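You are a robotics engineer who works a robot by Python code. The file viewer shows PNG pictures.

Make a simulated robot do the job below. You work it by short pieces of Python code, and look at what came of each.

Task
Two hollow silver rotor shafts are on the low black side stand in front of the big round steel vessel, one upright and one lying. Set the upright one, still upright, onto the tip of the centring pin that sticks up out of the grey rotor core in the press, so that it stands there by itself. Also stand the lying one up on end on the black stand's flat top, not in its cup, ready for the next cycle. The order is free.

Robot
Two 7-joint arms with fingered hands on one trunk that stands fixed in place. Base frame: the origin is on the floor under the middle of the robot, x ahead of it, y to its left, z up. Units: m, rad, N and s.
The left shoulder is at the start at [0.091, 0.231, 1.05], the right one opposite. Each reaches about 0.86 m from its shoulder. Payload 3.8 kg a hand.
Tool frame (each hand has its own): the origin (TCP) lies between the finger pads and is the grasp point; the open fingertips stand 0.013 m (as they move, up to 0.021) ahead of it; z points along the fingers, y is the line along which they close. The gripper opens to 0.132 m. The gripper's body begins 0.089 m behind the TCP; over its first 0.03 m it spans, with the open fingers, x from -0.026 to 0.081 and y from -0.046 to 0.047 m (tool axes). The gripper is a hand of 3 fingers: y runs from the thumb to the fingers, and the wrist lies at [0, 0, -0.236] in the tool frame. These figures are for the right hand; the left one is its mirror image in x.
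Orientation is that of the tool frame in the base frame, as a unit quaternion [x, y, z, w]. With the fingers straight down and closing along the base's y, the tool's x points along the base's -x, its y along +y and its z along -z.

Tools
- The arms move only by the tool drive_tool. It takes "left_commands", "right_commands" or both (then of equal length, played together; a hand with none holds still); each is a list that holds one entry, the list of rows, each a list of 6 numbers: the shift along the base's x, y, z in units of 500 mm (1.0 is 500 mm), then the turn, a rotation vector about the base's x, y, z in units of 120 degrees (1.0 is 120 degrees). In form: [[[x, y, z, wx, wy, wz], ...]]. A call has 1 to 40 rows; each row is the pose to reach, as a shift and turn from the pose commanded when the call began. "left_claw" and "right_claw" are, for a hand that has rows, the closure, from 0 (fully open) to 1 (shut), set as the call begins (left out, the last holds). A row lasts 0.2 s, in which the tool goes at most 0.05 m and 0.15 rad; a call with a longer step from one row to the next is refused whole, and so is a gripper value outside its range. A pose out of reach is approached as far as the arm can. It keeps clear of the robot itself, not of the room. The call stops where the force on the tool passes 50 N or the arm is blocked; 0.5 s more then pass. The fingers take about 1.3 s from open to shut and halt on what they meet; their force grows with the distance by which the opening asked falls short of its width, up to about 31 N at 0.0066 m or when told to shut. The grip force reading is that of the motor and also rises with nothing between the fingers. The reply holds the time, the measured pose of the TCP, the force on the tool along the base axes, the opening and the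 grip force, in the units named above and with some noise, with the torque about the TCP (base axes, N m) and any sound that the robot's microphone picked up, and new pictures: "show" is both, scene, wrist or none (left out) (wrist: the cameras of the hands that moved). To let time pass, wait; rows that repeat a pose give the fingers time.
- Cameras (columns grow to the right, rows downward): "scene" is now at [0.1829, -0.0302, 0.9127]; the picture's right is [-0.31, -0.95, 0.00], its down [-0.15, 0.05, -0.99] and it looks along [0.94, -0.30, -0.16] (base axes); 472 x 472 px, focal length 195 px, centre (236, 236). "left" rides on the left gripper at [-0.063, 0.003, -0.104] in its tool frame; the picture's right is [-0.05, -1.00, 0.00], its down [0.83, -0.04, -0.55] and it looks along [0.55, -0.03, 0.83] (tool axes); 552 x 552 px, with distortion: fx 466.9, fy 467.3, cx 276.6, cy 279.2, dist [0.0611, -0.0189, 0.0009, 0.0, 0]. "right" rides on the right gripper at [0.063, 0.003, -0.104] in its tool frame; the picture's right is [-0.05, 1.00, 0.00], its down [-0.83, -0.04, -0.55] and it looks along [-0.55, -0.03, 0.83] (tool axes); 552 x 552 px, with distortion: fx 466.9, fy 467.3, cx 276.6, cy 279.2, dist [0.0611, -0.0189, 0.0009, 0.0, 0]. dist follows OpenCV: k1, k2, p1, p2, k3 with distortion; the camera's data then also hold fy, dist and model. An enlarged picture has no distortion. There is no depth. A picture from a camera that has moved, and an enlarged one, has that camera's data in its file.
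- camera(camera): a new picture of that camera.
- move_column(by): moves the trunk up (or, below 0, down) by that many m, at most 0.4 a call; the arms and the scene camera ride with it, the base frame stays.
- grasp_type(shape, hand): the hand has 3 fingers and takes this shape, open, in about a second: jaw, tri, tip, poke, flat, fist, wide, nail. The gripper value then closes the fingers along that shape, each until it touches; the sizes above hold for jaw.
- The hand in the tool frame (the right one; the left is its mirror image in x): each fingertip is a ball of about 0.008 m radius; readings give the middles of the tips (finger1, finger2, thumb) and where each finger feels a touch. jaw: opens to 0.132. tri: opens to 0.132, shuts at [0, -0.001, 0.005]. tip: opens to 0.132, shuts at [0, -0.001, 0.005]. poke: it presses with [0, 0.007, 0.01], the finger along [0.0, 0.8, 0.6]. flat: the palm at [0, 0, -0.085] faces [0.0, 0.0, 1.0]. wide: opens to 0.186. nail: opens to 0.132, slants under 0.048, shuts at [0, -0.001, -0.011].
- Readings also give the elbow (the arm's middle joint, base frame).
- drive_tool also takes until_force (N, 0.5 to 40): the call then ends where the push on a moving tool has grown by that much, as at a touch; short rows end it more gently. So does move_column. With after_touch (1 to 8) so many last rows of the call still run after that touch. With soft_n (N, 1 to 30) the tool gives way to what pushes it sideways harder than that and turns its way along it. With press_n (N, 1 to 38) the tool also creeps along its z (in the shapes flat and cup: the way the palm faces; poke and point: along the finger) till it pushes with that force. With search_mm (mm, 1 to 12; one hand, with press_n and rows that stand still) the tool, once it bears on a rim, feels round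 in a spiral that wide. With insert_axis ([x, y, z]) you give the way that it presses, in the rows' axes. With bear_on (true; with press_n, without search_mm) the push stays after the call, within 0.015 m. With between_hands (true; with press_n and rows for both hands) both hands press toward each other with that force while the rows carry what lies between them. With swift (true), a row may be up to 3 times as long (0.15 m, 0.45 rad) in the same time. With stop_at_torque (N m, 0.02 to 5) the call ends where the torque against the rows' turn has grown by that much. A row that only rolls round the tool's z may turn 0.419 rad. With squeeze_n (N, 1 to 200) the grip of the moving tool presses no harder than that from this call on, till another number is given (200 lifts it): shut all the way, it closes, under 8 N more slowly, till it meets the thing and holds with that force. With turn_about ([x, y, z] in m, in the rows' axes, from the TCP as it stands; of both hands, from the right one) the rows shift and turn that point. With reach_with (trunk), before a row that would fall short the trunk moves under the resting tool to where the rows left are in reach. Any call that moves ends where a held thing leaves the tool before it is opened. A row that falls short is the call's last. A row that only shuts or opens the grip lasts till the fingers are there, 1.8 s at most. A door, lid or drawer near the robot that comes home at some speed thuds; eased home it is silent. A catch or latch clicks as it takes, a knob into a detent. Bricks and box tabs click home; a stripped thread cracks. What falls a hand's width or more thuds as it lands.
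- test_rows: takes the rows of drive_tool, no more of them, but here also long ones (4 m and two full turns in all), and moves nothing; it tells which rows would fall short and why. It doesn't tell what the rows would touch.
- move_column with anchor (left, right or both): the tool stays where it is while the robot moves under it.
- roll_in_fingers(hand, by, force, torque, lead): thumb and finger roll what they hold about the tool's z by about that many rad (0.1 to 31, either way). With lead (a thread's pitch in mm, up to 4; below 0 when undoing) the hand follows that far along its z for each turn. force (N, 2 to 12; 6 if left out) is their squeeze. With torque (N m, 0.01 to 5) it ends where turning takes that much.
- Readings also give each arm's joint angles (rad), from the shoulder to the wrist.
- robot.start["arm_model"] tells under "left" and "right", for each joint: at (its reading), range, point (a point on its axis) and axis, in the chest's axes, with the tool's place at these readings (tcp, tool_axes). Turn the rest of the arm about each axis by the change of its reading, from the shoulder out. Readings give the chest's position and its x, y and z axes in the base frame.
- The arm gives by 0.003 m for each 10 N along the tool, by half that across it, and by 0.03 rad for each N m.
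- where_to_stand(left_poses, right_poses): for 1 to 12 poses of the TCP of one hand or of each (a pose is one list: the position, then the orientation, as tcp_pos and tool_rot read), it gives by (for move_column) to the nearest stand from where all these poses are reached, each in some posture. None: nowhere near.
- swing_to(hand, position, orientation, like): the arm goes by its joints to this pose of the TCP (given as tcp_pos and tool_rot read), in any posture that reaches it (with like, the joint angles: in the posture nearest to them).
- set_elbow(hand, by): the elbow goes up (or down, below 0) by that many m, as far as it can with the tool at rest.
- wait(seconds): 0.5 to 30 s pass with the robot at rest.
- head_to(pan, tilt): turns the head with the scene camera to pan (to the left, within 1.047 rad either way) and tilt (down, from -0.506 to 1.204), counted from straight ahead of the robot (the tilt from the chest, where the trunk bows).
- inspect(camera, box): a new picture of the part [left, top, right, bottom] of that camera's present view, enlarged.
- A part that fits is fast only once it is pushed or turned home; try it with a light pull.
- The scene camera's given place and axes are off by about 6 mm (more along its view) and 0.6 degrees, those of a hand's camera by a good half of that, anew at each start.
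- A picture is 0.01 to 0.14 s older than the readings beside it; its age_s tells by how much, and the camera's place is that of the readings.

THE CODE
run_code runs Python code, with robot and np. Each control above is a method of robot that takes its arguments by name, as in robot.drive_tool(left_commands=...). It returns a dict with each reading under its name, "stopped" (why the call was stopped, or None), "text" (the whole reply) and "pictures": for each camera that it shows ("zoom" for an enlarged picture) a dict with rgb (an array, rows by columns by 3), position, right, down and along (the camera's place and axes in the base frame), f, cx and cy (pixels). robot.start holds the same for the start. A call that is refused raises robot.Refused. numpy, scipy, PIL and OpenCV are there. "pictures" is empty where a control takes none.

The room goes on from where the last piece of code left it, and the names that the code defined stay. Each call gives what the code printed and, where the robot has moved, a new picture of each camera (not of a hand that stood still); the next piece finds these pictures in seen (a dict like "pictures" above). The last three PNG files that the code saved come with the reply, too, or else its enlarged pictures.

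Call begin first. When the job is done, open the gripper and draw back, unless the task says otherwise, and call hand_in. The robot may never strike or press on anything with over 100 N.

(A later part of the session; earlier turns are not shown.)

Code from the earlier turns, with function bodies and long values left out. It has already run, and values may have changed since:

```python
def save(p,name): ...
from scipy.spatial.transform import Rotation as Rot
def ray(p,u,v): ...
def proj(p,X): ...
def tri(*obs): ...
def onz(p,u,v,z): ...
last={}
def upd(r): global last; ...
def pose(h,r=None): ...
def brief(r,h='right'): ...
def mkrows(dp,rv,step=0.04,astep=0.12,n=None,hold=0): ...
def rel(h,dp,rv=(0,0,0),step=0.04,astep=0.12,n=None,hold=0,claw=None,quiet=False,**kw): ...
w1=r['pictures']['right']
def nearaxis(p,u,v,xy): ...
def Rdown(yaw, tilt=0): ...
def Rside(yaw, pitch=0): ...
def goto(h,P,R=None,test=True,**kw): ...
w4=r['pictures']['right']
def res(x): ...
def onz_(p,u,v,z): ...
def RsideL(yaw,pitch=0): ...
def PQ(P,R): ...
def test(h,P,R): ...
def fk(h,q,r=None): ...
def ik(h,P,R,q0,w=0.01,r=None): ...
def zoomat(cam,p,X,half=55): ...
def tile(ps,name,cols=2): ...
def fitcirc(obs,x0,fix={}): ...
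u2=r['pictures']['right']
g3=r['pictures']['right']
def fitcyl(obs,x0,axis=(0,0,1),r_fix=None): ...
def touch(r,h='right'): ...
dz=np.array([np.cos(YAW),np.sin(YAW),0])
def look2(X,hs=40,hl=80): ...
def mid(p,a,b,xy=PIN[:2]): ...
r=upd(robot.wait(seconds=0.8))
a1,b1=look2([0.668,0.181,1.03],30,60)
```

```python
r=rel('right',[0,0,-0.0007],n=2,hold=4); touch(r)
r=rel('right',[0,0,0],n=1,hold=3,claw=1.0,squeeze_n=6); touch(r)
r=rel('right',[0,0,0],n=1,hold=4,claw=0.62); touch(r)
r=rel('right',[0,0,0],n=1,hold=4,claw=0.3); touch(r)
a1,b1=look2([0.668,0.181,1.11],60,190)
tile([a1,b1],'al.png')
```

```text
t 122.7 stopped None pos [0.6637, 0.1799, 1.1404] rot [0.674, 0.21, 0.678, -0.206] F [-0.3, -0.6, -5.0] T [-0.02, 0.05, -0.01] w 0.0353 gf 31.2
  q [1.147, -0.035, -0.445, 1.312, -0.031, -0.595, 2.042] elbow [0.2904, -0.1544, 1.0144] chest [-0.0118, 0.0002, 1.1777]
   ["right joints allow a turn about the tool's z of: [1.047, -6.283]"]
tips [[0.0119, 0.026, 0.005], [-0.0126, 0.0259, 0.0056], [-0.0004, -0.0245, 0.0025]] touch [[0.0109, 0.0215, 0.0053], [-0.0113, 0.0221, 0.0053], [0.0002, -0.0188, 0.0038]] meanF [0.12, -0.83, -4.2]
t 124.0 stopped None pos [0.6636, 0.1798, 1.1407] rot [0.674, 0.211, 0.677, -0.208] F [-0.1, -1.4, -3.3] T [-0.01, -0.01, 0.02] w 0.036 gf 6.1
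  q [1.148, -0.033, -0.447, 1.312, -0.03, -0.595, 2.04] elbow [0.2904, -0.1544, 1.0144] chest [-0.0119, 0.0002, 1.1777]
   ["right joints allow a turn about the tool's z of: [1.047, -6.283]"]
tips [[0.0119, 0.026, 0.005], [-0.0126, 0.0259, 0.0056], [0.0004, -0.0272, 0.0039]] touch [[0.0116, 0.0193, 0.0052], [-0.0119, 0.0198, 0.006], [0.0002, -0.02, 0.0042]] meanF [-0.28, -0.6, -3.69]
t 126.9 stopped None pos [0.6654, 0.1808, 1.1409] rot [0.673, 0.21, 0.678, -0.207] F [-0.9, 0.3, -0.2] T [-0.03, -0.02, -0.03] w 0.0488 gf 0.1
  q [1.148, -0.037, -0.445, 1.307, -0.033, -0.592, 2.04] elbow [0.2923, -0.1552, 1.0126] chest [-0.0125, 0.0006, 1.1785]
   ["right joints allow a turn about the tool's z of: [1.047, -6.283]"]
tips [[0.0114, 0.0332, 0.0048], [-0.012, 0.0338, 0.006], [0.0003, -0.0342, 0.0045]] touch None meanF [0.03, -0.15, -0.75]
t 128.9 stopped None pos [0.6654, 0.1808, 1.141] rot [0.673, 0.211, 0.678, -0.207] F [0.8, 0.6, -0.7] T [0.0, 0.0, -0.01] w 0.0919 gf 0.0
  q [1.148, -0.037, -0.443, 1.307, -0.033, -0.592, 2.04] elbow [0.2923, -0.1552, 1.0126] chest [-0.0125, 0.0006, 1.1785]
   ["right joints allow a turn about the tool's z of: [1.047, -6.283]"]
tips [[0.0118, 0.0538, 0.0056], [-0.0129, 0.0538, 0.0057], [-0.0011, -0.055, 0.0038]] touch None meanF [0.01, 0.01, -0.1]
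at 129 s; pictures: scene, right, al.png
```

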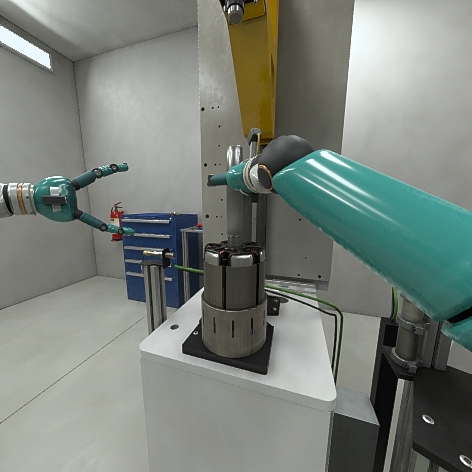

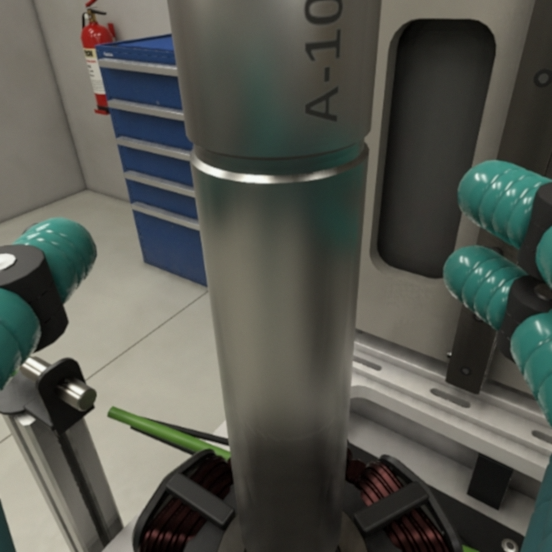

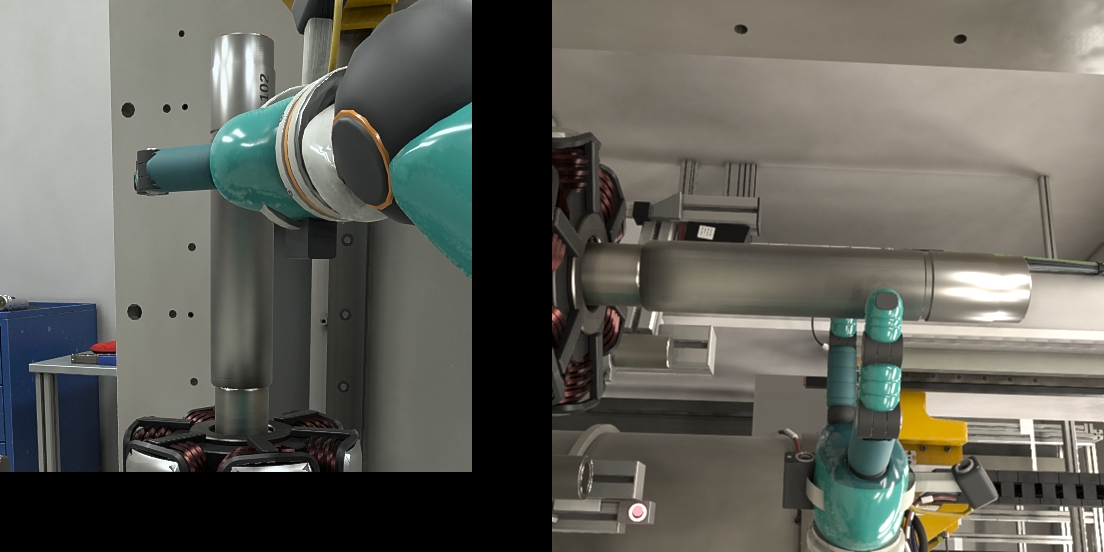

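```python
r=rel('right',-0.11*dz,step=0.015,hold=2,until_force=4,show='wrist')
a1,b1=look2([0.668,0.181,1.11],60,190)
tile([a1,b1],'al.png')
YA=np.arctan2(-0.90,-0.43)
RG=Rside(YA,np.pi/2)
def simpath(h,q,wps):
    P0,R0,_=fk(h,q); R0=Rot.from_matrix(R0)
    for P,R in wps:
        P=np.array(P); rv=(R*R0.inv()).as_rotvec(); worst=0
        for s_ in np.linspace(0,1,8)[1:]:
            q,e=ik(h,P0+(P-P0)*s_,Rot.from_rotvec(rv*s_)*R0,q); worst=max(worst,e)
        print(P,q.round(2),round(worst,3),fk(h,q)[2][[3,5]].round(2).tolist()); P0,R0=P,R
    return q
q=simpath('right',np.array(last['right_joint angles']),[([0.54,-0.05,1.12],Rside(0.3,0)),([0.52,-0.25,1.0],Rside(-0.3,0.3)),([0.50,-0.34,0.92],RG),([0.507,-0.359,0.724],RG),([0.48,-0.33,0.90],RG),([0.50,-0.30,0.90],Rside(-0.2,0)),([0.55,-0.315,0.81],Rside(-0.2,0))])
```

```text
t 133.9 stopped None pos [0.573, 0.1167, 1.1396] rot [0.672, 0.211, 0.678, -0.207] F [0.5, 0.6, -0.2] T [0.0, 0.0, 0.0] w 0.0919 gf 0.0
  q [0.887, 0.066, -0.492, 1.847, -0.017, -0.86, 1.991] elbow [0.2503, -0.205, 0.949] chest [-0.0124, 0.0006, 1.1785]
   ["right joints allow a turn about the tool's z of: [0.873, -6.283]"]
[ 0.54 -0.05  1.12] [ 0.6   0.19 -0.38  2.24 -0.17 -1.06  2.  ] 0.0 [[0.18, -0.27, 0.9], [0.31, -0.12, 1.12]]
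[ 0.52 -0.25  1.  ] [ 0.35  0.17 -0.2   2.28 -0.48 -1.34  2.08] 0.0 [[0.11, -0.28, 0.87], [0.3, -0.18, 1.07]]
[ 0.5  -0.34  0.92] [ 1.33 -0.17  1.19  1.56 -1.03 -1.99  2.7 ] 0.0 [[0.31, -0.14, 1.05], [0.5, -0.34, 1.16]]
[ 0.507 -0.359  0.724] [ 1.1  -0.14  1.32  1.22 -0.84 -1.55  2.84] 0.0 [[0.27, -0.17, 0.99], [0.51, -0.36, 0.96]]
[ 0.48 -0.33  0.9 ] [ 1.28 -0.24  1.2   1.66 -1.03 -1.97  2.67] 0.0 [[0.29, -0.12, 1.03], [0.48, -0.33, 1.14]]
[ 0.5 -0.3  0.9] [-0.04  0.1  -0.05  2.02 -0.76 -0.37  2.38] 0.0 [[-0.03, -0.27, 0.85], [0.27, -0.25, 0.9]]
[ 0.55  -0.315  0.81 ] [ 0.14 -0.16  0.3   1.58 -0.94  0.08  2.36] 0.0 [[0.03, -0.2, 0.86], [0.32, -0.27, 0.81]]
at 134 s; pictures: scene, right, al.png
```

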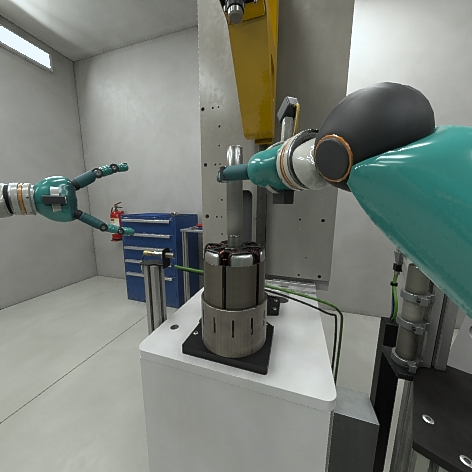

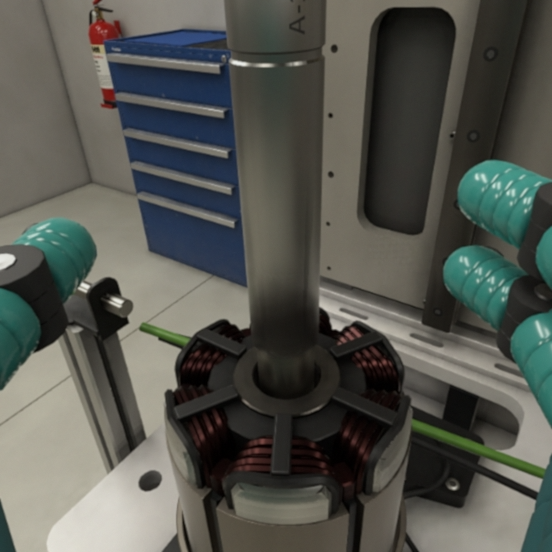

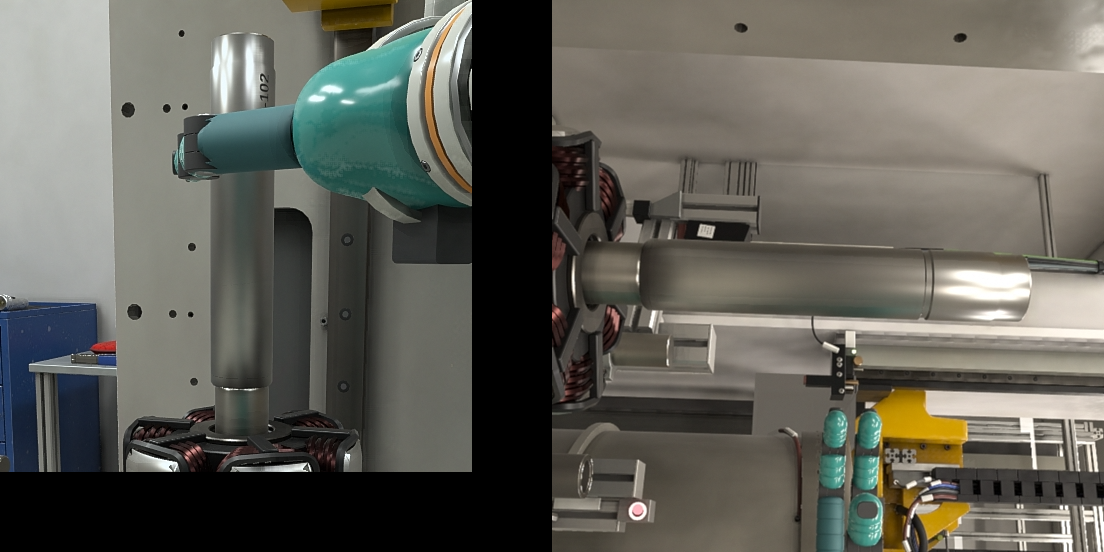

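```python
r=goto('right',[0.53,-0.05,1.12],Rside(0.3,0))
r=goto('right',[0.50,-0.28,0.98],Rside(-0.45,0.6),hold=3,show='wrist'); v1=r['pictures']['right']
robot.head_to(pan=-0.55,tilt=0.5)
test('right',[0.50,-0.35,0.88],RG)
test('right',[0.507,-0.359,0.724],RG)
```

```text
t 135.5 stopped None pos [0.5304, -0.0494, 1.1196] rot [0.698, 0.107, 0.7, -0.106] F [-1.4, 0.1, 0.2] T [0.0, -0.02, 0.0] w 0.0919 gf 0.0
  q [0.585, 0.194, -0.393, 2.271, -0.183, -1.075, 2.002] elbow [0.177, -0.2741, 0.8968] chest [-0.0124, 0.0007, 1.1786]
   ["right joints allow a turn about the tool's z of: [0.873, -6.283]"]
t 137.9 stopped None pos [0.4978, -0.2806, 0.9817] rot [0.862, -0.199, 0.454, 0.106] F [-0.4, -0.6, -0.1] T [0.0, 0.04, 0.02] w 0.0919 gf 0.0
  q [0.489, 0.155, -0.101, 2.269, -0.398, -1.766, 2.047] elbow [0.151, -0.2756, 0.885] chest [-0.0128, 0.0005, 1.1789]
   ["right joints allow a turn about the tool's z of: [0.873, -6.283]"]
every row is in reach
right fingertips at the last pose, as now bent (base frame): [[0.449, -0.336, 0.873], [0.459, -0.314, 0.874], [0.552, -0.372, 0.875]]
every row is in reach
right fingertips at the last pose, as now bent (base frame): [[0.456, -0.345, 0.717], [0.466, -0.323, 0.718], [0.559, -0.381, 0.719]]
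at 139 s; pictures: scene, right
```

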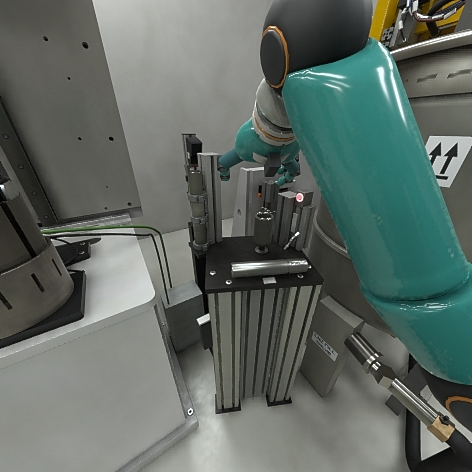

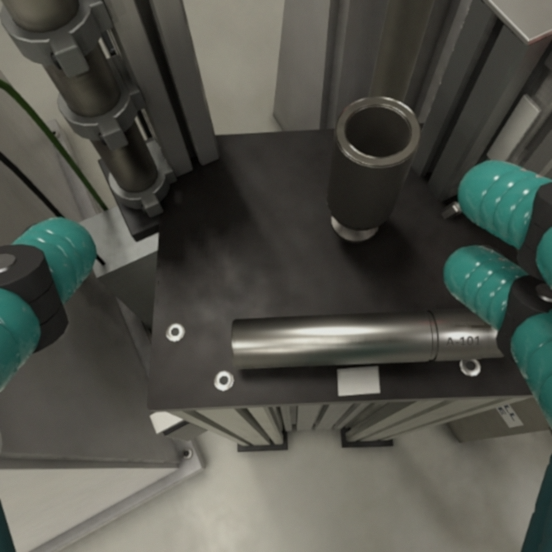

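```python
r=goto('right',[0.50,-0.355,0.90],RG,step=0.03,astep=0.1,hold=3,show='both'); v2=r['pictures']['right']
```

```text
t 143.7 stopped None pos [0.5024, -0.3524, 0.8991] rot [-0.533, 0.846, -0.001, 0.001] F [-0.4, 0.0, -0.1] T [-0.01, 0.01, 0.02] w 0.0919 gf 0.1
  q [1.325, -0.161, 1.255, 1.529, -1.03, -1.92, 2.683] elbow [0.306, -0.1456, 1.0499] chest [-0.0124, 0.0006, 1.1784]
   ["right joints allow a turn about the tool's z of: [0.349, -5.76]"]
at 144 s; pictures: scene, right
```

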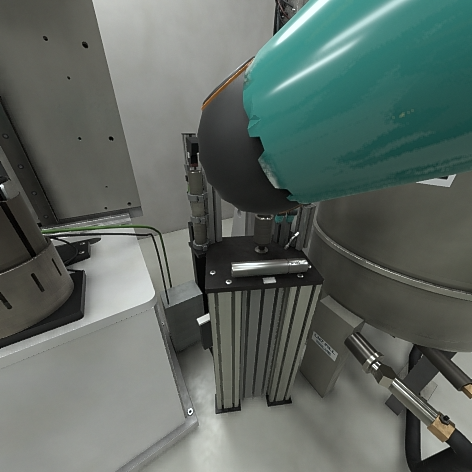

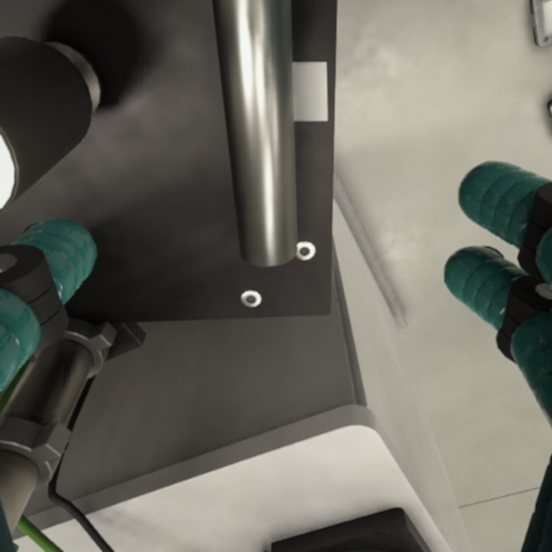

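```python
def mids(p,a,b,z=0.7205): return (onz_(p,*a,z)+onz_(p,*b,z))/2, np.linalg.norm(onz_(p,*a,z)-onz_(p,*b,z))
print('v2',mids(v2,(213,5),(291,5)),mids(v2,(240,252),(297,250)))
print('v1',mids(v1,(238,320),(238,368)),mids(v1,(432,311),(432,362)))
print('w4',mids(w4,(270,129),(274,157)),mids(w4,(452,93),(453,125)))
print('w1',mids(w1,(72,3),(97,0)),mids(w1,(161,191),(184,178)))
print('u2',mids(u2,(222,456),(222,533)),mids(u2,(112,459),(112,537)))
print('end top v2',onz(v2,269,267,0.7205),onz(v2,269,267,0.7005),onz(v2,269,267,0.7405), 'v1 left end top',onz(v1,232,345,0.7385))
r=goto('right',[0.503,-0.358,0.80],RG,step=0.02,hold=3,show='wrist'); v3=r['pictures']['right']
```

```text
v2 (array([ 0.4915, -0.3985,  0.7205]), np.float64(0.040193654668227385)) (array([ 0.5551, -0.2665,  0.7205]), np.float64(0.039861570590409574))
v1 (array([ 0.5555, -0.2644,  0.7205]), np.float64(0.039755427925640324)) (array([ 0.4872, -0.4047,  0.7205]), np.float64(0.042075929467240716))
w4 (array([ 0.4629, -0.4475,  0.7205]), np.float64(0.034374229321101034)) (array([ 0.5584, -0.2609,  0.7205]), np.float64(0.03664482683651296))
w1 (array([ 0.4519, -0.4494,  0.7205]), np.float64(0.026661591205951657)) (array([ 0.5544, -0.2652,  0.7205]), np.float64(0.0367715717222357))
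u2 (array([ 0.468 , -0.4472,  0.7205]), np.float64(0.04503886594113905)) (array([ 0.4953, -0.3924,  0.7205]), np.float64(0.04781057843713831))
end top v2 [ 0.5612 -0.2548  0.7205] [ 0.5676 -0.2439  0.7005] [ 0.5549 -0.2657  0.7405] v1 left end top [ 0.5516 -0.2597  0.7385]
t 145.4 stopped None pos [0.5031, -0.3581, 0.7984] rot [-0.533, 0.846, -0.002, 0.001] F [-0.5, 0.0, 0.1] T [-0.01, 0.01, 0.01] w 0.0919 gf 0.0
  q [1.276, -0.187, 1.45, 1.401, -1.012, -1.648, 2.704] elbow [0.2967, -0.147, 1.0269] chest [-0.0126, 0.0006, 1.1787]
   ["right joints allow a turn about the tool's z of: [0.349, -6.283]"]
at 145 s; pictures: scene, right
```

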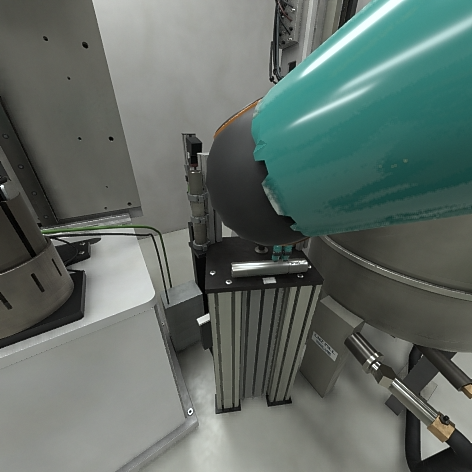

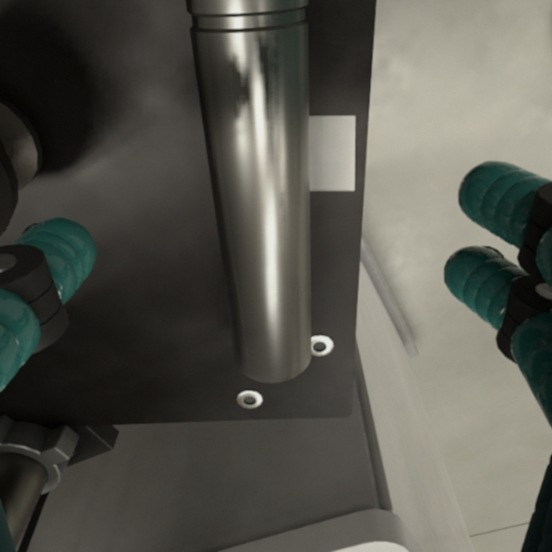

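```python
m1,dd1=mids(v3,(192,35),(309,35)); m2,dd2=mids(v3,(236,355),(312,355)); print(m1,dd1,m2,dd2)
a=(m1-m2)/np.linalg.norm(m1-m2); YA2=np.arctan2(a[1],a[0]); print(a,YA,YA2)
e=onz_(v3,274,383,0.7395); g=onz_(v3,250,22,0.7405); print('end',e,'groove',g,np.linalg.norm(e-g))
E=m2+a*np.dot(e-m2,a)
C=E+a*0.108; print('grasp',C)
RG=Rside(YA2,np.pi/2)
r=goto('right',np.r_[C[:2],0.765],RG,step=0.015,hold=3,claw=0.45)
r=goto('right',np.r_[C[:2],0.7255],RG,step=0.006,hold=3,until_force=4,show='both'); v4=r['pictures']['right']
zz=zoomat('scene',r['pictures']['scene'],C,45); save(zz,'zz.png')
```

```text
[ 0.49   -0.4015  0.7205] 0.040405792530749815 [ 0.5546 -0.2665  0.7205] 0.040075688547361855
[-0.432  -0.9019  0.    ] -2.0165086394235323 -2.0174565126920734
end [ 0.555  -0.2657  0.7395] groove [ 0.4864 -0.4061  0.7405] 0.15627130137813014
grasp [ 0.5084 -0.3631  0.7205]
t 147.1 stopped None pos [0.5089, -0.3638, 0.7683] rot [-0.533, 0.846, 0.003, -0.002] F [-0.9, -0.3, 0.2] T [-0.02, 0.01, -0.01] w 0.0717 gf 0.2
  q [1.237, -0.15, 1.468, 1.299, -0.984, -1.581, 2.74] elbow [0.2953, -0.1587, 1.0198] chest [-0.0127, 0.0006, 1.1787]
   ["right joints allow a turn about the tool's z of: [0.349, -6.283]"]
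t 149.5 stopped None pos [0.5086, -0.3635, 0.7243] rot [-0.534, 0.846, 0.0, 0.001] F [0.4, 0.3, -1.4] T [-0.02, -0.02, -0.02] w 0.0727 gf 0.0
  q [1.182, -0.14, 1.484, 1.208, -0.948, -1.48, 2.779] elbow [0.2869, -0.1648, 1.0044] chest [-0.0127, 0.0006, 1.1787]
   ["right joints allow a turn about the tool's z of: [0.175, -6.283]"]
at 150 s; pictures: scene, right, zz.png
```

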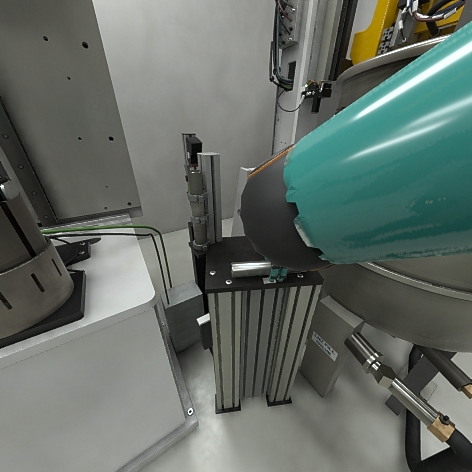

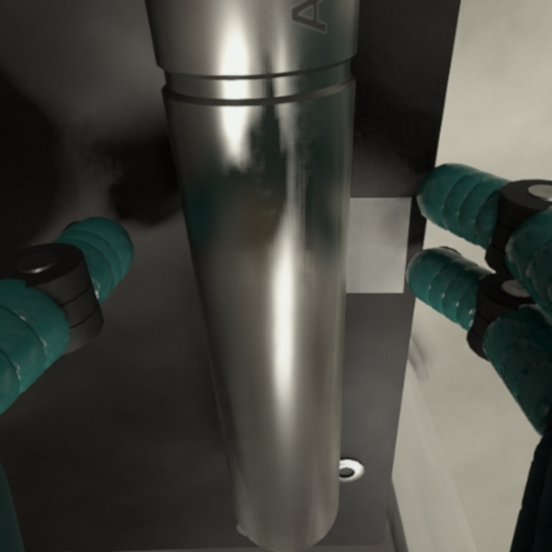

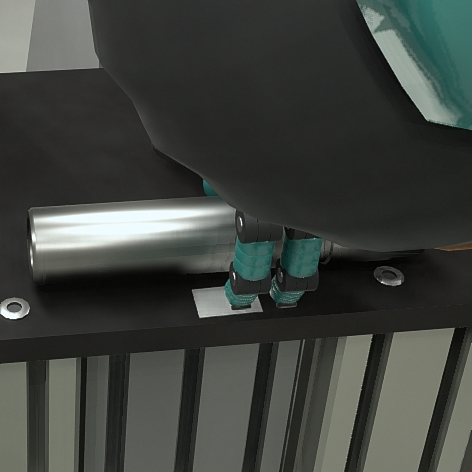

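```python
r=rel('right',[0.0012,-0.0006,-0.0007],n=1,hold=2)
r=rel('right',[0,0,0],n=1,hold=6,claw=1.0,squeeze_n=6); touch(r)
r=rel('right',[0,0,0],n=1,hold=4,claw=1.0,squeeze_n=200,show='wrist'); touch(r); h1=r['pictures']['right']
```

```text
t 150.2 stopped None pos [0.5088, -0.3634, 0.7224] rot [-0.534, 0.846, 0.0, 0.001] F [-0.5, -0.1, 0.0] T [0.03, 0.0, 0.02] w 0.0727 gf 0.0
  q [1.182, -0.136, 1.484, 1.203, -0.948, -1.48, 2.78] elbow [0.2876, -0.1715, 1.0038] chest [-0.0126, 0.0006, 1.1787]
   ["right joints allow a turn about the tool's z of: [0.175, -6.283]"]
t 153.2 stopped None pos [0.5088, -0.3635, 0.7221] rot [-0.534, 0.846, 0.0, 0.002] F [-0.2, 0.8, 0.5] T [-0.03, 0.02, 0.01] w 0.0367 gf 5.9
  q [1.182, -0.136, 1.485, 1.203, -0.946, -1.478, 2.78] elbow [0.2876, -0.1715, 1.0038] chest [-0.0125, 0.0005, 1.1787]
   ["right joints allow a turn about the tool's z of: [0.175, -6.283]"]
tips [[0.0123, 0.0262, 0.0052], [-0.0124, 0.0277, 0.0052], [0.0001, -0.0253, 0.0037]] touch [[0.0105, 0.0199, 0.0051], [-0.0122, 0.0207, 0.0048], [-0.0003, -0.0187, 0.0035]] meanF [0.05, -0.05, -0.03]
t 154.3 stopped None pos [0.5088, -0.3642, 0.7232] rot [-0.534, 0.846, 0.0, 0.001] F [1.1, 0.5, -1.0] T [0.03, 0.02, 0.0] w 0.0349 gf 30.7
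  q [1.182, -0.136, 1.485, 1.201, -0.946, -1.477, 2.782] elbow [0.2876, -0.1715, 1.0038] chest [-0.0124, 0.0005, 1.1787]
   ["right joints allow a turn about the tool's z of: [0.175, -6.283]"]
tips [[0.0118, 0.0264, 0.0054], [-0.0127, 0.0261, 0.0052], [-0.0004, -0.0247, 0.0039]] touch [[0.0112, 0.0209, 0.005], [-0.0116, 0.0214, 0.0045], [-0.0001, -0.0193, 0.0034]] meanF [0.27, -0.06, -0.32]
at 154 s; pictures: scene, right
```

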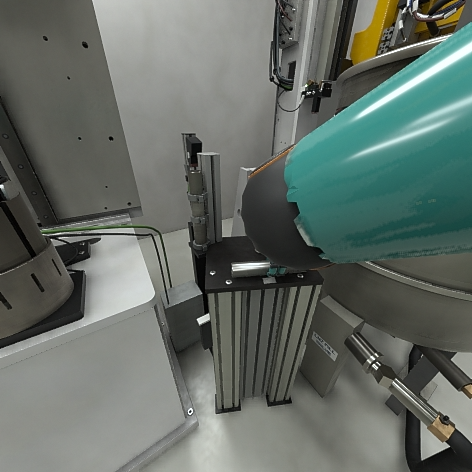

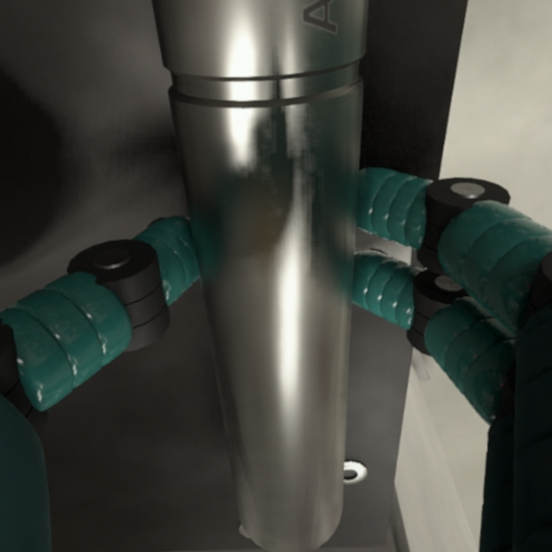

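```python
r=rel('right',[0,0,0.02],n=6,hold=4,show='wrist'); touch(r); h2=r['pictures']['right']
r=upd(robot.wait(seconds=1.0)); brief(r); touch(r)
h3=robot.camera(camera='right')['pictures']['right']
tile([h1,h2,h3],'g.png',3)
```

```text
t 156.4 stopped None pos [0.5111, -0.3636, 0.7423] rot [-0.534, 0.846, -0.001, 0.0] F [0.4, 0.4, -9.9] T [-0.11, 0.04, 0.01] w 0.0349 gf 30.2
  q [1.204, -0.147, 1.473, 1.25, -0.96, -1.522, 2.765] elbow [0.2906, -0.1638, 1.0106] chest [-0.012, 0.0002, 1.1787]
   ["right joints allow a turn about the tool's z of: [0.349, -6.283]"]
tips [[0.0118, 0.0264, 0.0054], [-0.0127, 0.0261, 0.0052], [-0.0004, -0.0247, 0.0039]] touch [[0.0107, 0.0207, 0.0049], [-0.0114, 0.0207, 0.0045], [0.0, -0.0192, 0.0038]] meanF [0.12, -0.26, -9.51]
t 157.4 stopped None pos [0.511, -0.3636, 0.742] rot [-0.534, 0.846, -0.001, 0.0] F [-0.3, -0.5, -10.5] T [-0.08, 0.03, 0.0] w 0.0349 gf 31.1
  q [1.204, -0.147, 1.473, 1.248, -0.96, -1.522, 2.766] elbow [0.2906, -0.1638, 1.0106] chest [-0.012, 0.0002, 1.1787]
tips [[0.0118, 0.0264, 0.0054], [-0.0127, 0.0261, 0.0052], [-0.0004, -0.0247, 0.0039]] touch [[0.0104, 0.0207, 0.0047], [-0.0117, 0.02, 0.0051], [-0.0001, -0.0191, 0.0035]] meanF [0.13, -0.17, -9.75]
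at 157 s; pictures: scene, right, g.png
```

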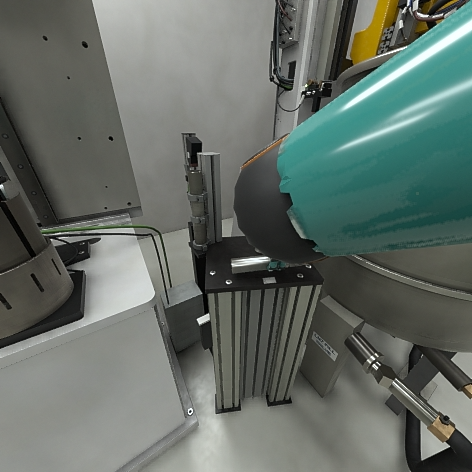

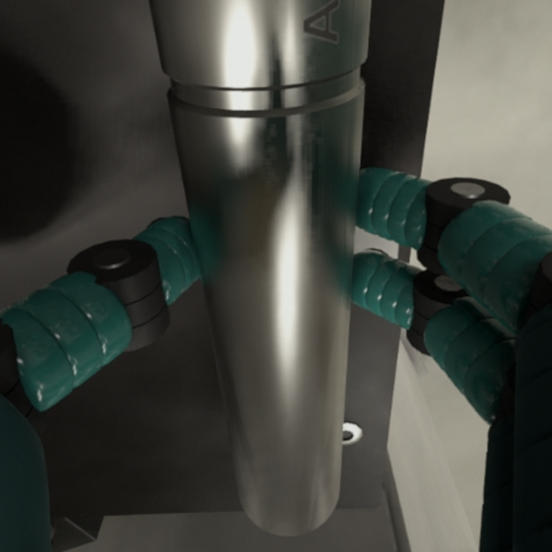

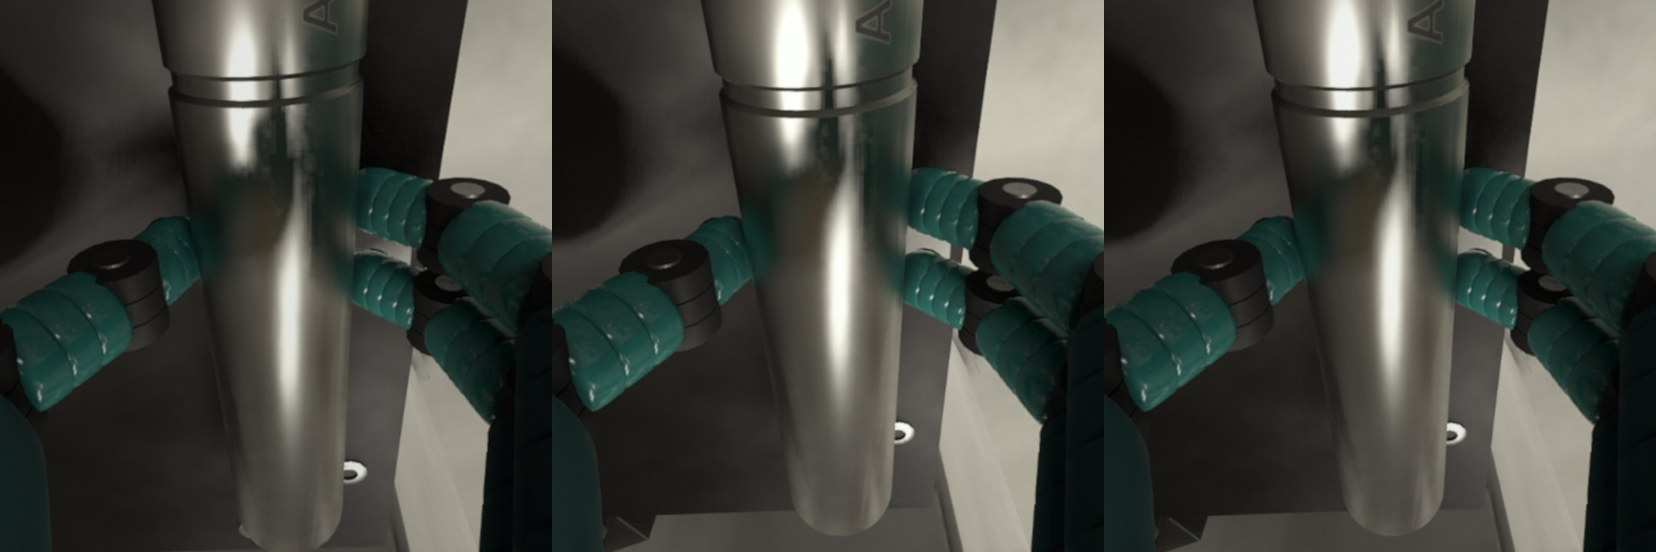

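```python
r=goto('right',[0.495,-0.335,0.87],RG,step=0.015,hold=1); touch(r)
YP=-0.3
r=goto('right',[0.51,-0.305,0.88],Rside(YP,0),step=0.015,astep=0.06,hold=2,show='both')
if r: touch(r); h4=r['pictures']['right']
```

```text
t 159.8 stopped None pos [0.493, -0.3356, 0.8714] rot [-0.534, 0.846, 0.0, 0.0] F [0.6, 0.0, -9.3] T [-0.12, 0.05, 0.02] w 0.0349 gf 30.6
  q [1.37, -0.253, 1.4, 1.573, -1.105, -1.796, 2.653] elbow [0.2984, -0.1163, 1.0542] chest [-0.0123, -0.0005, 1.1795]
   ["right joints allow a turn about the tool's z of: [0.349, -5.76]"]
tips [[0.0118, 0.0264, 0.0054], [-0.0127, 0.0261, 0.0052], [-0.0004, -0.0247, 0.0039]] touch [[0.0117, 0.0206, 0.0044], [-0.0115, 0.0208, 0.0045], [-0.001, -0.0193, 0.0041]] meanF None
NOT MOVED: right hand would fall short: row 14, 15, 16, 17, 18, 19, 20, 21, 22, 23, 24, 25, 26, 27, 28, 29, 30, 31, 32, 33, 34, 35, 36, 37 (row 14: joint 2, 3 at its end (1 is at the shoulder); short by 0.003 m and 0.07 rad; another posture of the arm reaches the last pose; with reach_with the robot looks for a place from which the rows are in reach)
right fingertips at the last pose, as now bent (base frame): [[0.507, -0.331, 0.891], [0.507, -0.331, 0.867], [0.521, -0.282, 0.879]]
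at 160 s; pictures: scene, right
```

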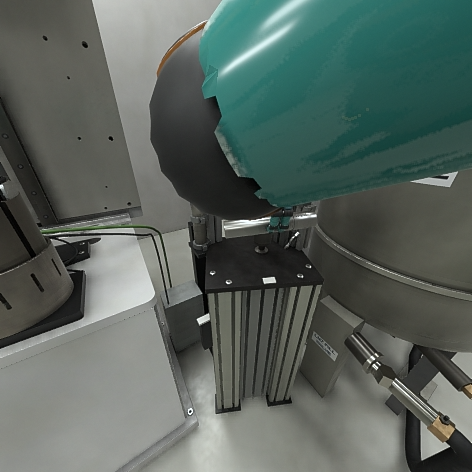

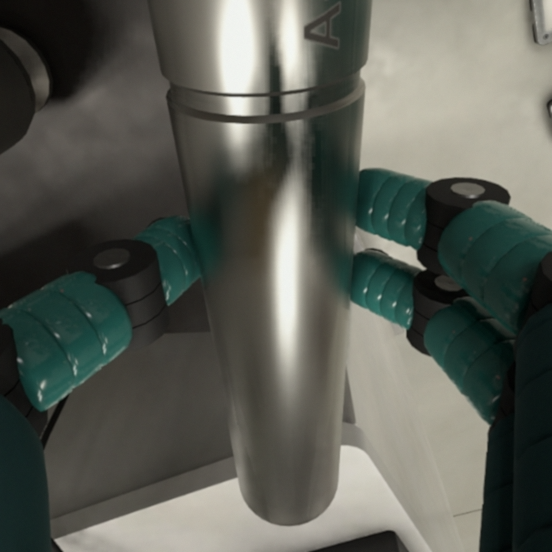

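```python
def pathrows(h,wps,step=0.04,astep=0.12):
    p0,q0=pose(h); rows=[]; P0,R0=p0,q0
    for P,R in wps:
        P=np.array(P,float); rv=(R*R0.inv()).as_rotvec()
        n=max(1,int(np.ceil(max(np.linalg.norm(P-P0)/step,np.linalg.norm(rv)/astep))))
        for i in range(1,n+1):
            Pi=P0+(P-P0)*i/n; Ri=Rot.from_rotvec(rv*i/n)*R0
            rows.append([float(x) for x in np.r_[(Pi-p0)/0.5,(Ri*q0.inv()).as_rotvec()/np.radians(120)]])
        P0,R0=P,R
    return rows
end=([0.54,-0.31,0.86],Rside(-0.3,0))
cands={'rev':[([0.50,-0.28,0.98],Rside(-0.45,0.6)),end],
'yawfirst':[([0.50,-0.33,0.88],Rside(-0.9,1.4)),([0.51,-0.32,0.88],Rside(-0.45,0.8)),end],
'yawfirst2':[([0.50,-0.36,0.88],Rside(-0.5,1.5)),([0.51,-0.34,0.88],Rside(-0.45,0.8)),end],
'right':[([0.51,-0.38,0.97],Rside(-0.7,0.7)),end],
'pitchfirst':[([0.50,-0.40,0.95],Rside(-1.3,0.7)),([0.51,-0.36,0.95],Rside(-0.6,0.2)),end]}
for k,w in cands.items():
    rows=pathrows('right',w); print(k,len(rows),robot.test_rows(right_commands=[rows])['text'].split('\n')[0])
```

```text
rev 21 right hand would fall short: row 21 (row 21: the arm would meet the robot's body; short by 0.009 m and 0.052 rad; another posture of the arm reaches the last pose; with reach_with the robot looks for a place from which the rows are in reach)
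yawfirst 24 every row is in reach
yawfirst2 26 right hand would fall short: row 20, 21, 22, 23, 24, 25, 26 (row 20: joint 2, 3 at its end (1 is at the shoulder); short by 0.003 m and 0.052 rad; another posture of the arm reaches the last pose; with reach_with the robot looks for a place from which the rows are in reach)
right 20 right hand would fall short: row 20 (row 20: the arm would meet the robot's body; short by 0.019 m and 0.105 rad; another posture of the arm reaches the last pose; with reach_with the robot looks for a place from which the rows are in reach)
pitchfirst 22 every row is in reach
at 160 s; pictures: scene
```

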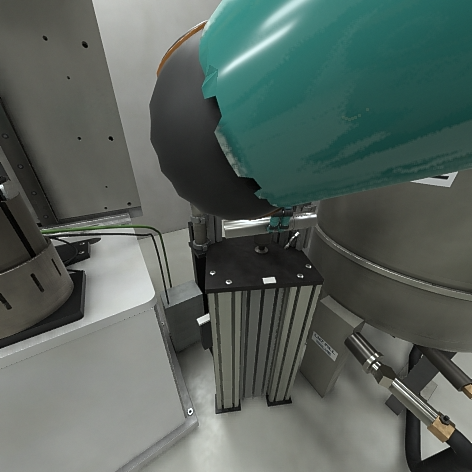

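```python
r=goto('right',[0.50,-0.40,0.95],Rside(-1.3,0.7),step=0.02,astep=0.07)
if r and not r['stopped']:
    touch(r); r=goto('right',[0.51,-0.36,0.95],Rside(-0.6,0.15),step=0.02,astep=0.07,hold=2)
if r: touch(r)
```

```text
t 163.8 stopped None pos [0.5013, -0.3994, 0.9491] rot [0.722, -0.55, 0.335, 0.254] F [-0.8, 0.4, -9.6] T [-0.02, -0.02, 0.03] w 0.0349 gf 31.3
  q [0.86, -0.291, 0.548, 1.785, -1.222, -1.548, 2.218] elbow [0.2172, -0.1294, 0.9442] chest [-0.0121, -0.0005, 1.1792]
   ["right joints allow a turn about the tool's z of: [0.698, -5.411]"]
tips [[0.0118, 0.0264, 0.0054], [-0.0127, 0.0261, 0.0052], [-0.0004, -0.0247, 0.0039]] touch [[0.0114, 0.0211, 0.0053], [-0.0122, 0.0209, 0.005], [0.0001, -0.0196, 0.0038]] meanF None
t 167.5 stopped None pos [0.5089, -0.36, 0.95] rot [0.725, -0.224, 0.622, 0.191] F [0.0, -0.1, -9.6] T [0.0, 0.03, 0.03] w 0.0351 gf 30.7
  q [0.182, -0.058, 0.045, 2.107, -0.831, -0.89, 2.206] elbow [0.0449, -0.2229, 0.8555] chest [-0.0119, -0.0004, 1.179]
   ["right joints allow a turn about the tool's z of: [0.175, -6.283]"]
tips [[0.0116, 0.0244, 0.0047], [-0.0127, 0.0261, 0.0052], [-0.0004, -0.0247, 0.0039]] touch [[0.0104, 0.0212, 0.0038], [-0.0119, 0.0207, 0.0047], [-0.0005, -0.019, 0.0037]] meanF [0.01, 0.07, -9.76]
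at 167 s; pictures: scene, right
```

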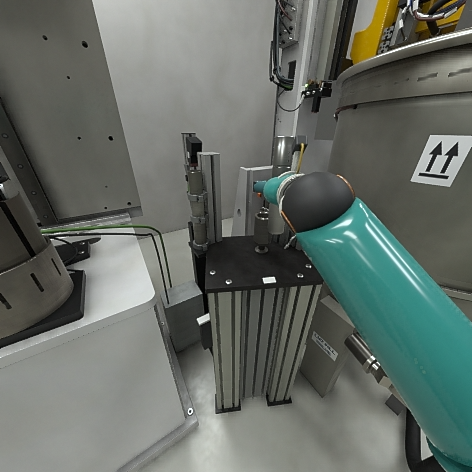

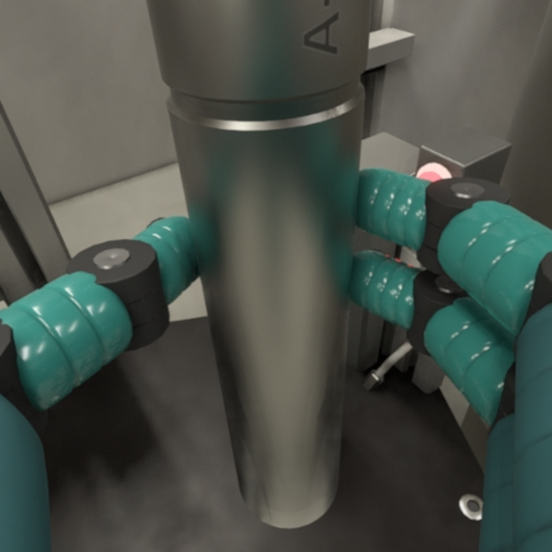

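```python
YP=-0.2; PP=0.13
for P in ([0.55,-0.33],[0.545,-0.34]):
    rows=pathrows('right',[(P+[0.87],Rside(YP,PP)),(P+[0.805],Rside(YP,PP)),([P[0]-0.07,P[1]+0.014,0.82],Rside(YP,PP))],step=0.02); print(P,robot.test_rows(right_commands=[rows])['text'].split('\n')[0])
r=goto('right',[0.548,-0.325,0.87],Rside(YP,PP),step=0.015,astep=0.05,hold=3,show='wrist')
if r:
    touch(r); h5=r['pictures']['right']
    a1,b1=look2([0.55,-0.325,0.84],55,100)
    tile([a1,b1],'al.png')
```

```text
[0.55, -0.33] every row is in reach
[0.545, -0.34] every row is in reach
t 169.7 stopped None pos [0.5479, -0.3252, 0.8683] rot [0.747, -0.076, 0.657, 0.069] F [0.3, -1.4, -9.3] T [0.01, 0.02, 0.02] w 0.0351 gf 30.8
  q [0.101, 0.185, -0.012, 1.878, -0.515, -0.476, 2.251] elbow [0.0231, -0.3001, 0.8561] chest [-0.0115, -0.0009, 1.178]
   ["right joints allow a turn about the tool's z of: [1.222, -6.283]"]
tips [[0.0122, 0.026, 0.0049], [-0.0127, 0.0261, 0.0052], [-0.0004, -0.0247, 0.0039]] touch [[0.0111, 0.0215, 0.0039], [-0.0119, 0.0209, 0.0057], [0.0005, -0.0188, 0.0039]] meanF [0.13, 0.07, -9.64]
at 170 s; pictures: scene, right, al.png
```

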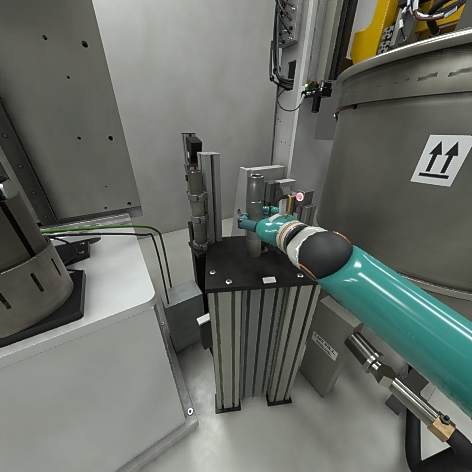

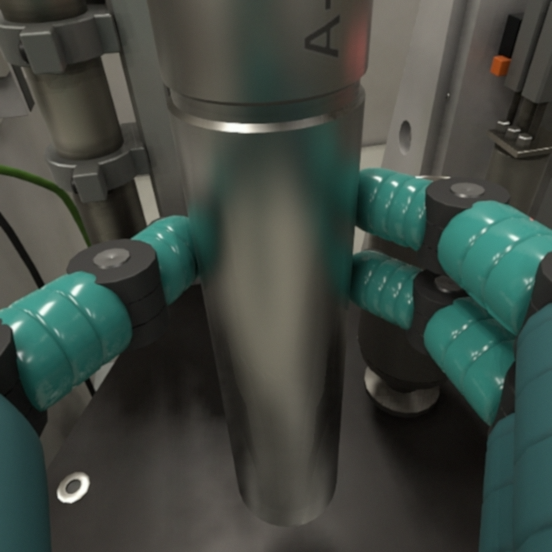

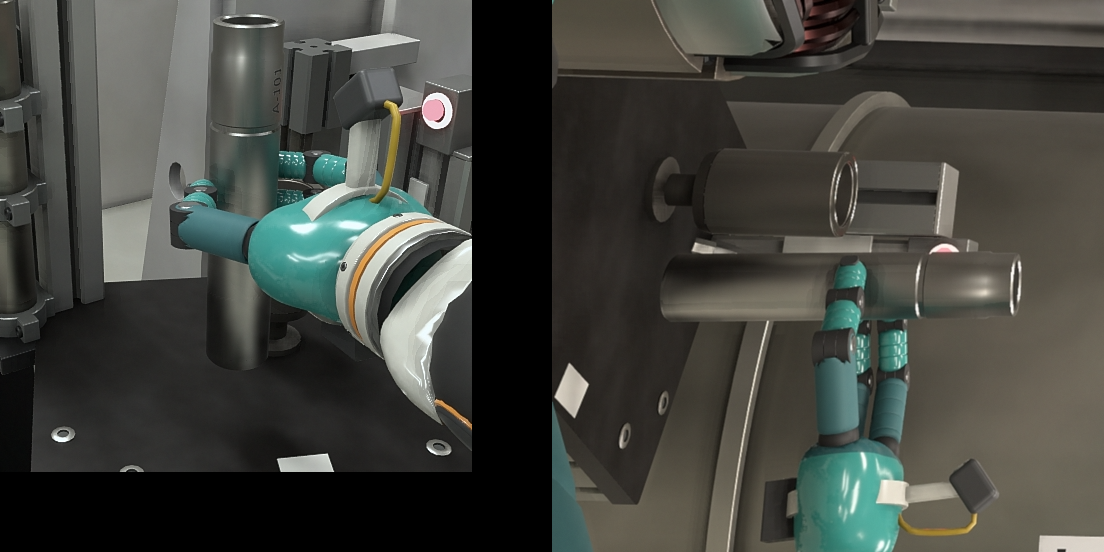

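```python
S=[0.552,-0.326]
print('scene',mid(a1,(207,345),(267,345),S),'|',mid(a1,(210,135),(279,135),S),'|',mid(a1,(213,25),(284,25),S))
print('left',mid(b1,(130,254),(130,321),S),'|',mid(b1,(360,252),(360,318),S),'|',mid(b1,(458,255),(458,315),S))
CUP=[0.612,-0.414]
print('cup',mid(b1,(170,149),(170,234),CUP),'|',mid(b1,(290,152),(290,236),CUP))
print('post',nearaxis(b1,310,162,[0.62,-0.5]),nearaxis(b1,392,163,[0.62,-0.5]))
print('post scene',nearaxis(a1,97,3,[0.74,-0.35]),nearaxis(a1,104,295,[0.74,-0.35]))
print('bottom',nearaxis(b1,113,287,S),nearaxis(b1,464,285,S))
```

```text
scene z 0.7637 off(left+) -0.0020 dia 0.0384 | z 0.9042 off(left+) -0.0003 dia 0.0386 | z 0.9647 off(left+) 0.0004 dia 0.0373
left z 0.7530 off(left+) -0.0097 dia 0.0390 | z 0.8925 off(left+) -0.0045 dia 0.0387 | z 0.9526 off(left+) -0.0029 dia 0.0353
cup z 0.7340 off(left+) -0.0040 dia 0.0570 | z 0.8165 off(left+) -0.0032 dia 0.0565
post (array([ 0.6401, -0.4978,  0.8035]), 0.0202) (array([ 0.6412, -0.4976,  0.8656]), 0.0213)
post scene (array([ 0.747 , -0.3365,  0.9443]), 0.0152) (array([ 0.7483, -0.3336,  0.7023]), 0.0184)
bottom (array([ 0.5422, -0.3262,  0.7425]), -0.0098) (array([ 0.5491, -0.3261,  0.9563]), -0.0029)
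at 170 s; pictures: none, as the robot has not moved
```

```python
print('ref',mid(g3,(182,160),(364,152),[0.4995,-0.4975]),mid(g3,(240,530),(342,530),[0.4995,-0.4975]))
print('now',mid(h5,(168,110),(364,100),S),mid(h5,(238,490),(338,490),S))
f=np.array([np.cos(YP),np.sin(YP),0]); lft=np.array([-np.sin(YP),np.cos(YP),0])
lean=0.024*np.array([1,0,0])+0.018*np.array([0.4,0.92,0])
rv=np.cross(lean,[0,0,1]); print(rv)
r=rel('right',[0.003,0,-0.03],rv,n=6,hold=3,show='wrist'); touch(r); h6=r['pictures']['right']
s_=robot.camera(camera='scene')['pictures']['scene']
a1,b1=look2([0.55,-0.325,0.81],50,80)
tile([a1,b1],'al.png')
```

```text
ref z 0.8544 off(left+) -0.0006 dia 0.0398 z 0.7073 off(left+) 0.0007 dia 0.0398
now z 0.9085 off(left+) -0.0011 dia 0.0404 z 0.7424 off(left+) -0.0003 dia 0.0440
[ 0.0166 -0.0312  0.    ]
t 171.6 stopped None pos [0.551, -0.3253, 0.8399] rot [0.737, -0.083, 0.668, 0.06] F [-1.0, 0.2, -10.0] T [0.03, 0.05, 0.0] w 0.0351 gf 30.8
  q [0.098, 0.099, 0.045, 1.754, -0.632, -0.307, 2.321] elbow [0.0204, -0.2755, 0.8538] chest [-0.0121, -0.0, 1.1792]
   ["right joints allow a turn about the tool's z of: [1.396, -6.283]"]
tips [[0.0121, 0.0256, 0.0057], [-0.0119, 0.0248, 0.0032], [-0.0004, -0.0247, 0.0039]] touch [[0.0113, 0.0202, 0.0034], [-0.0125, 0.0207, 0.0031], [0.0, -0.0201, 0.004]] meanF [0.51, -0.25, -9.74]
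at 172 s; pictures: scene, right, al.png
```

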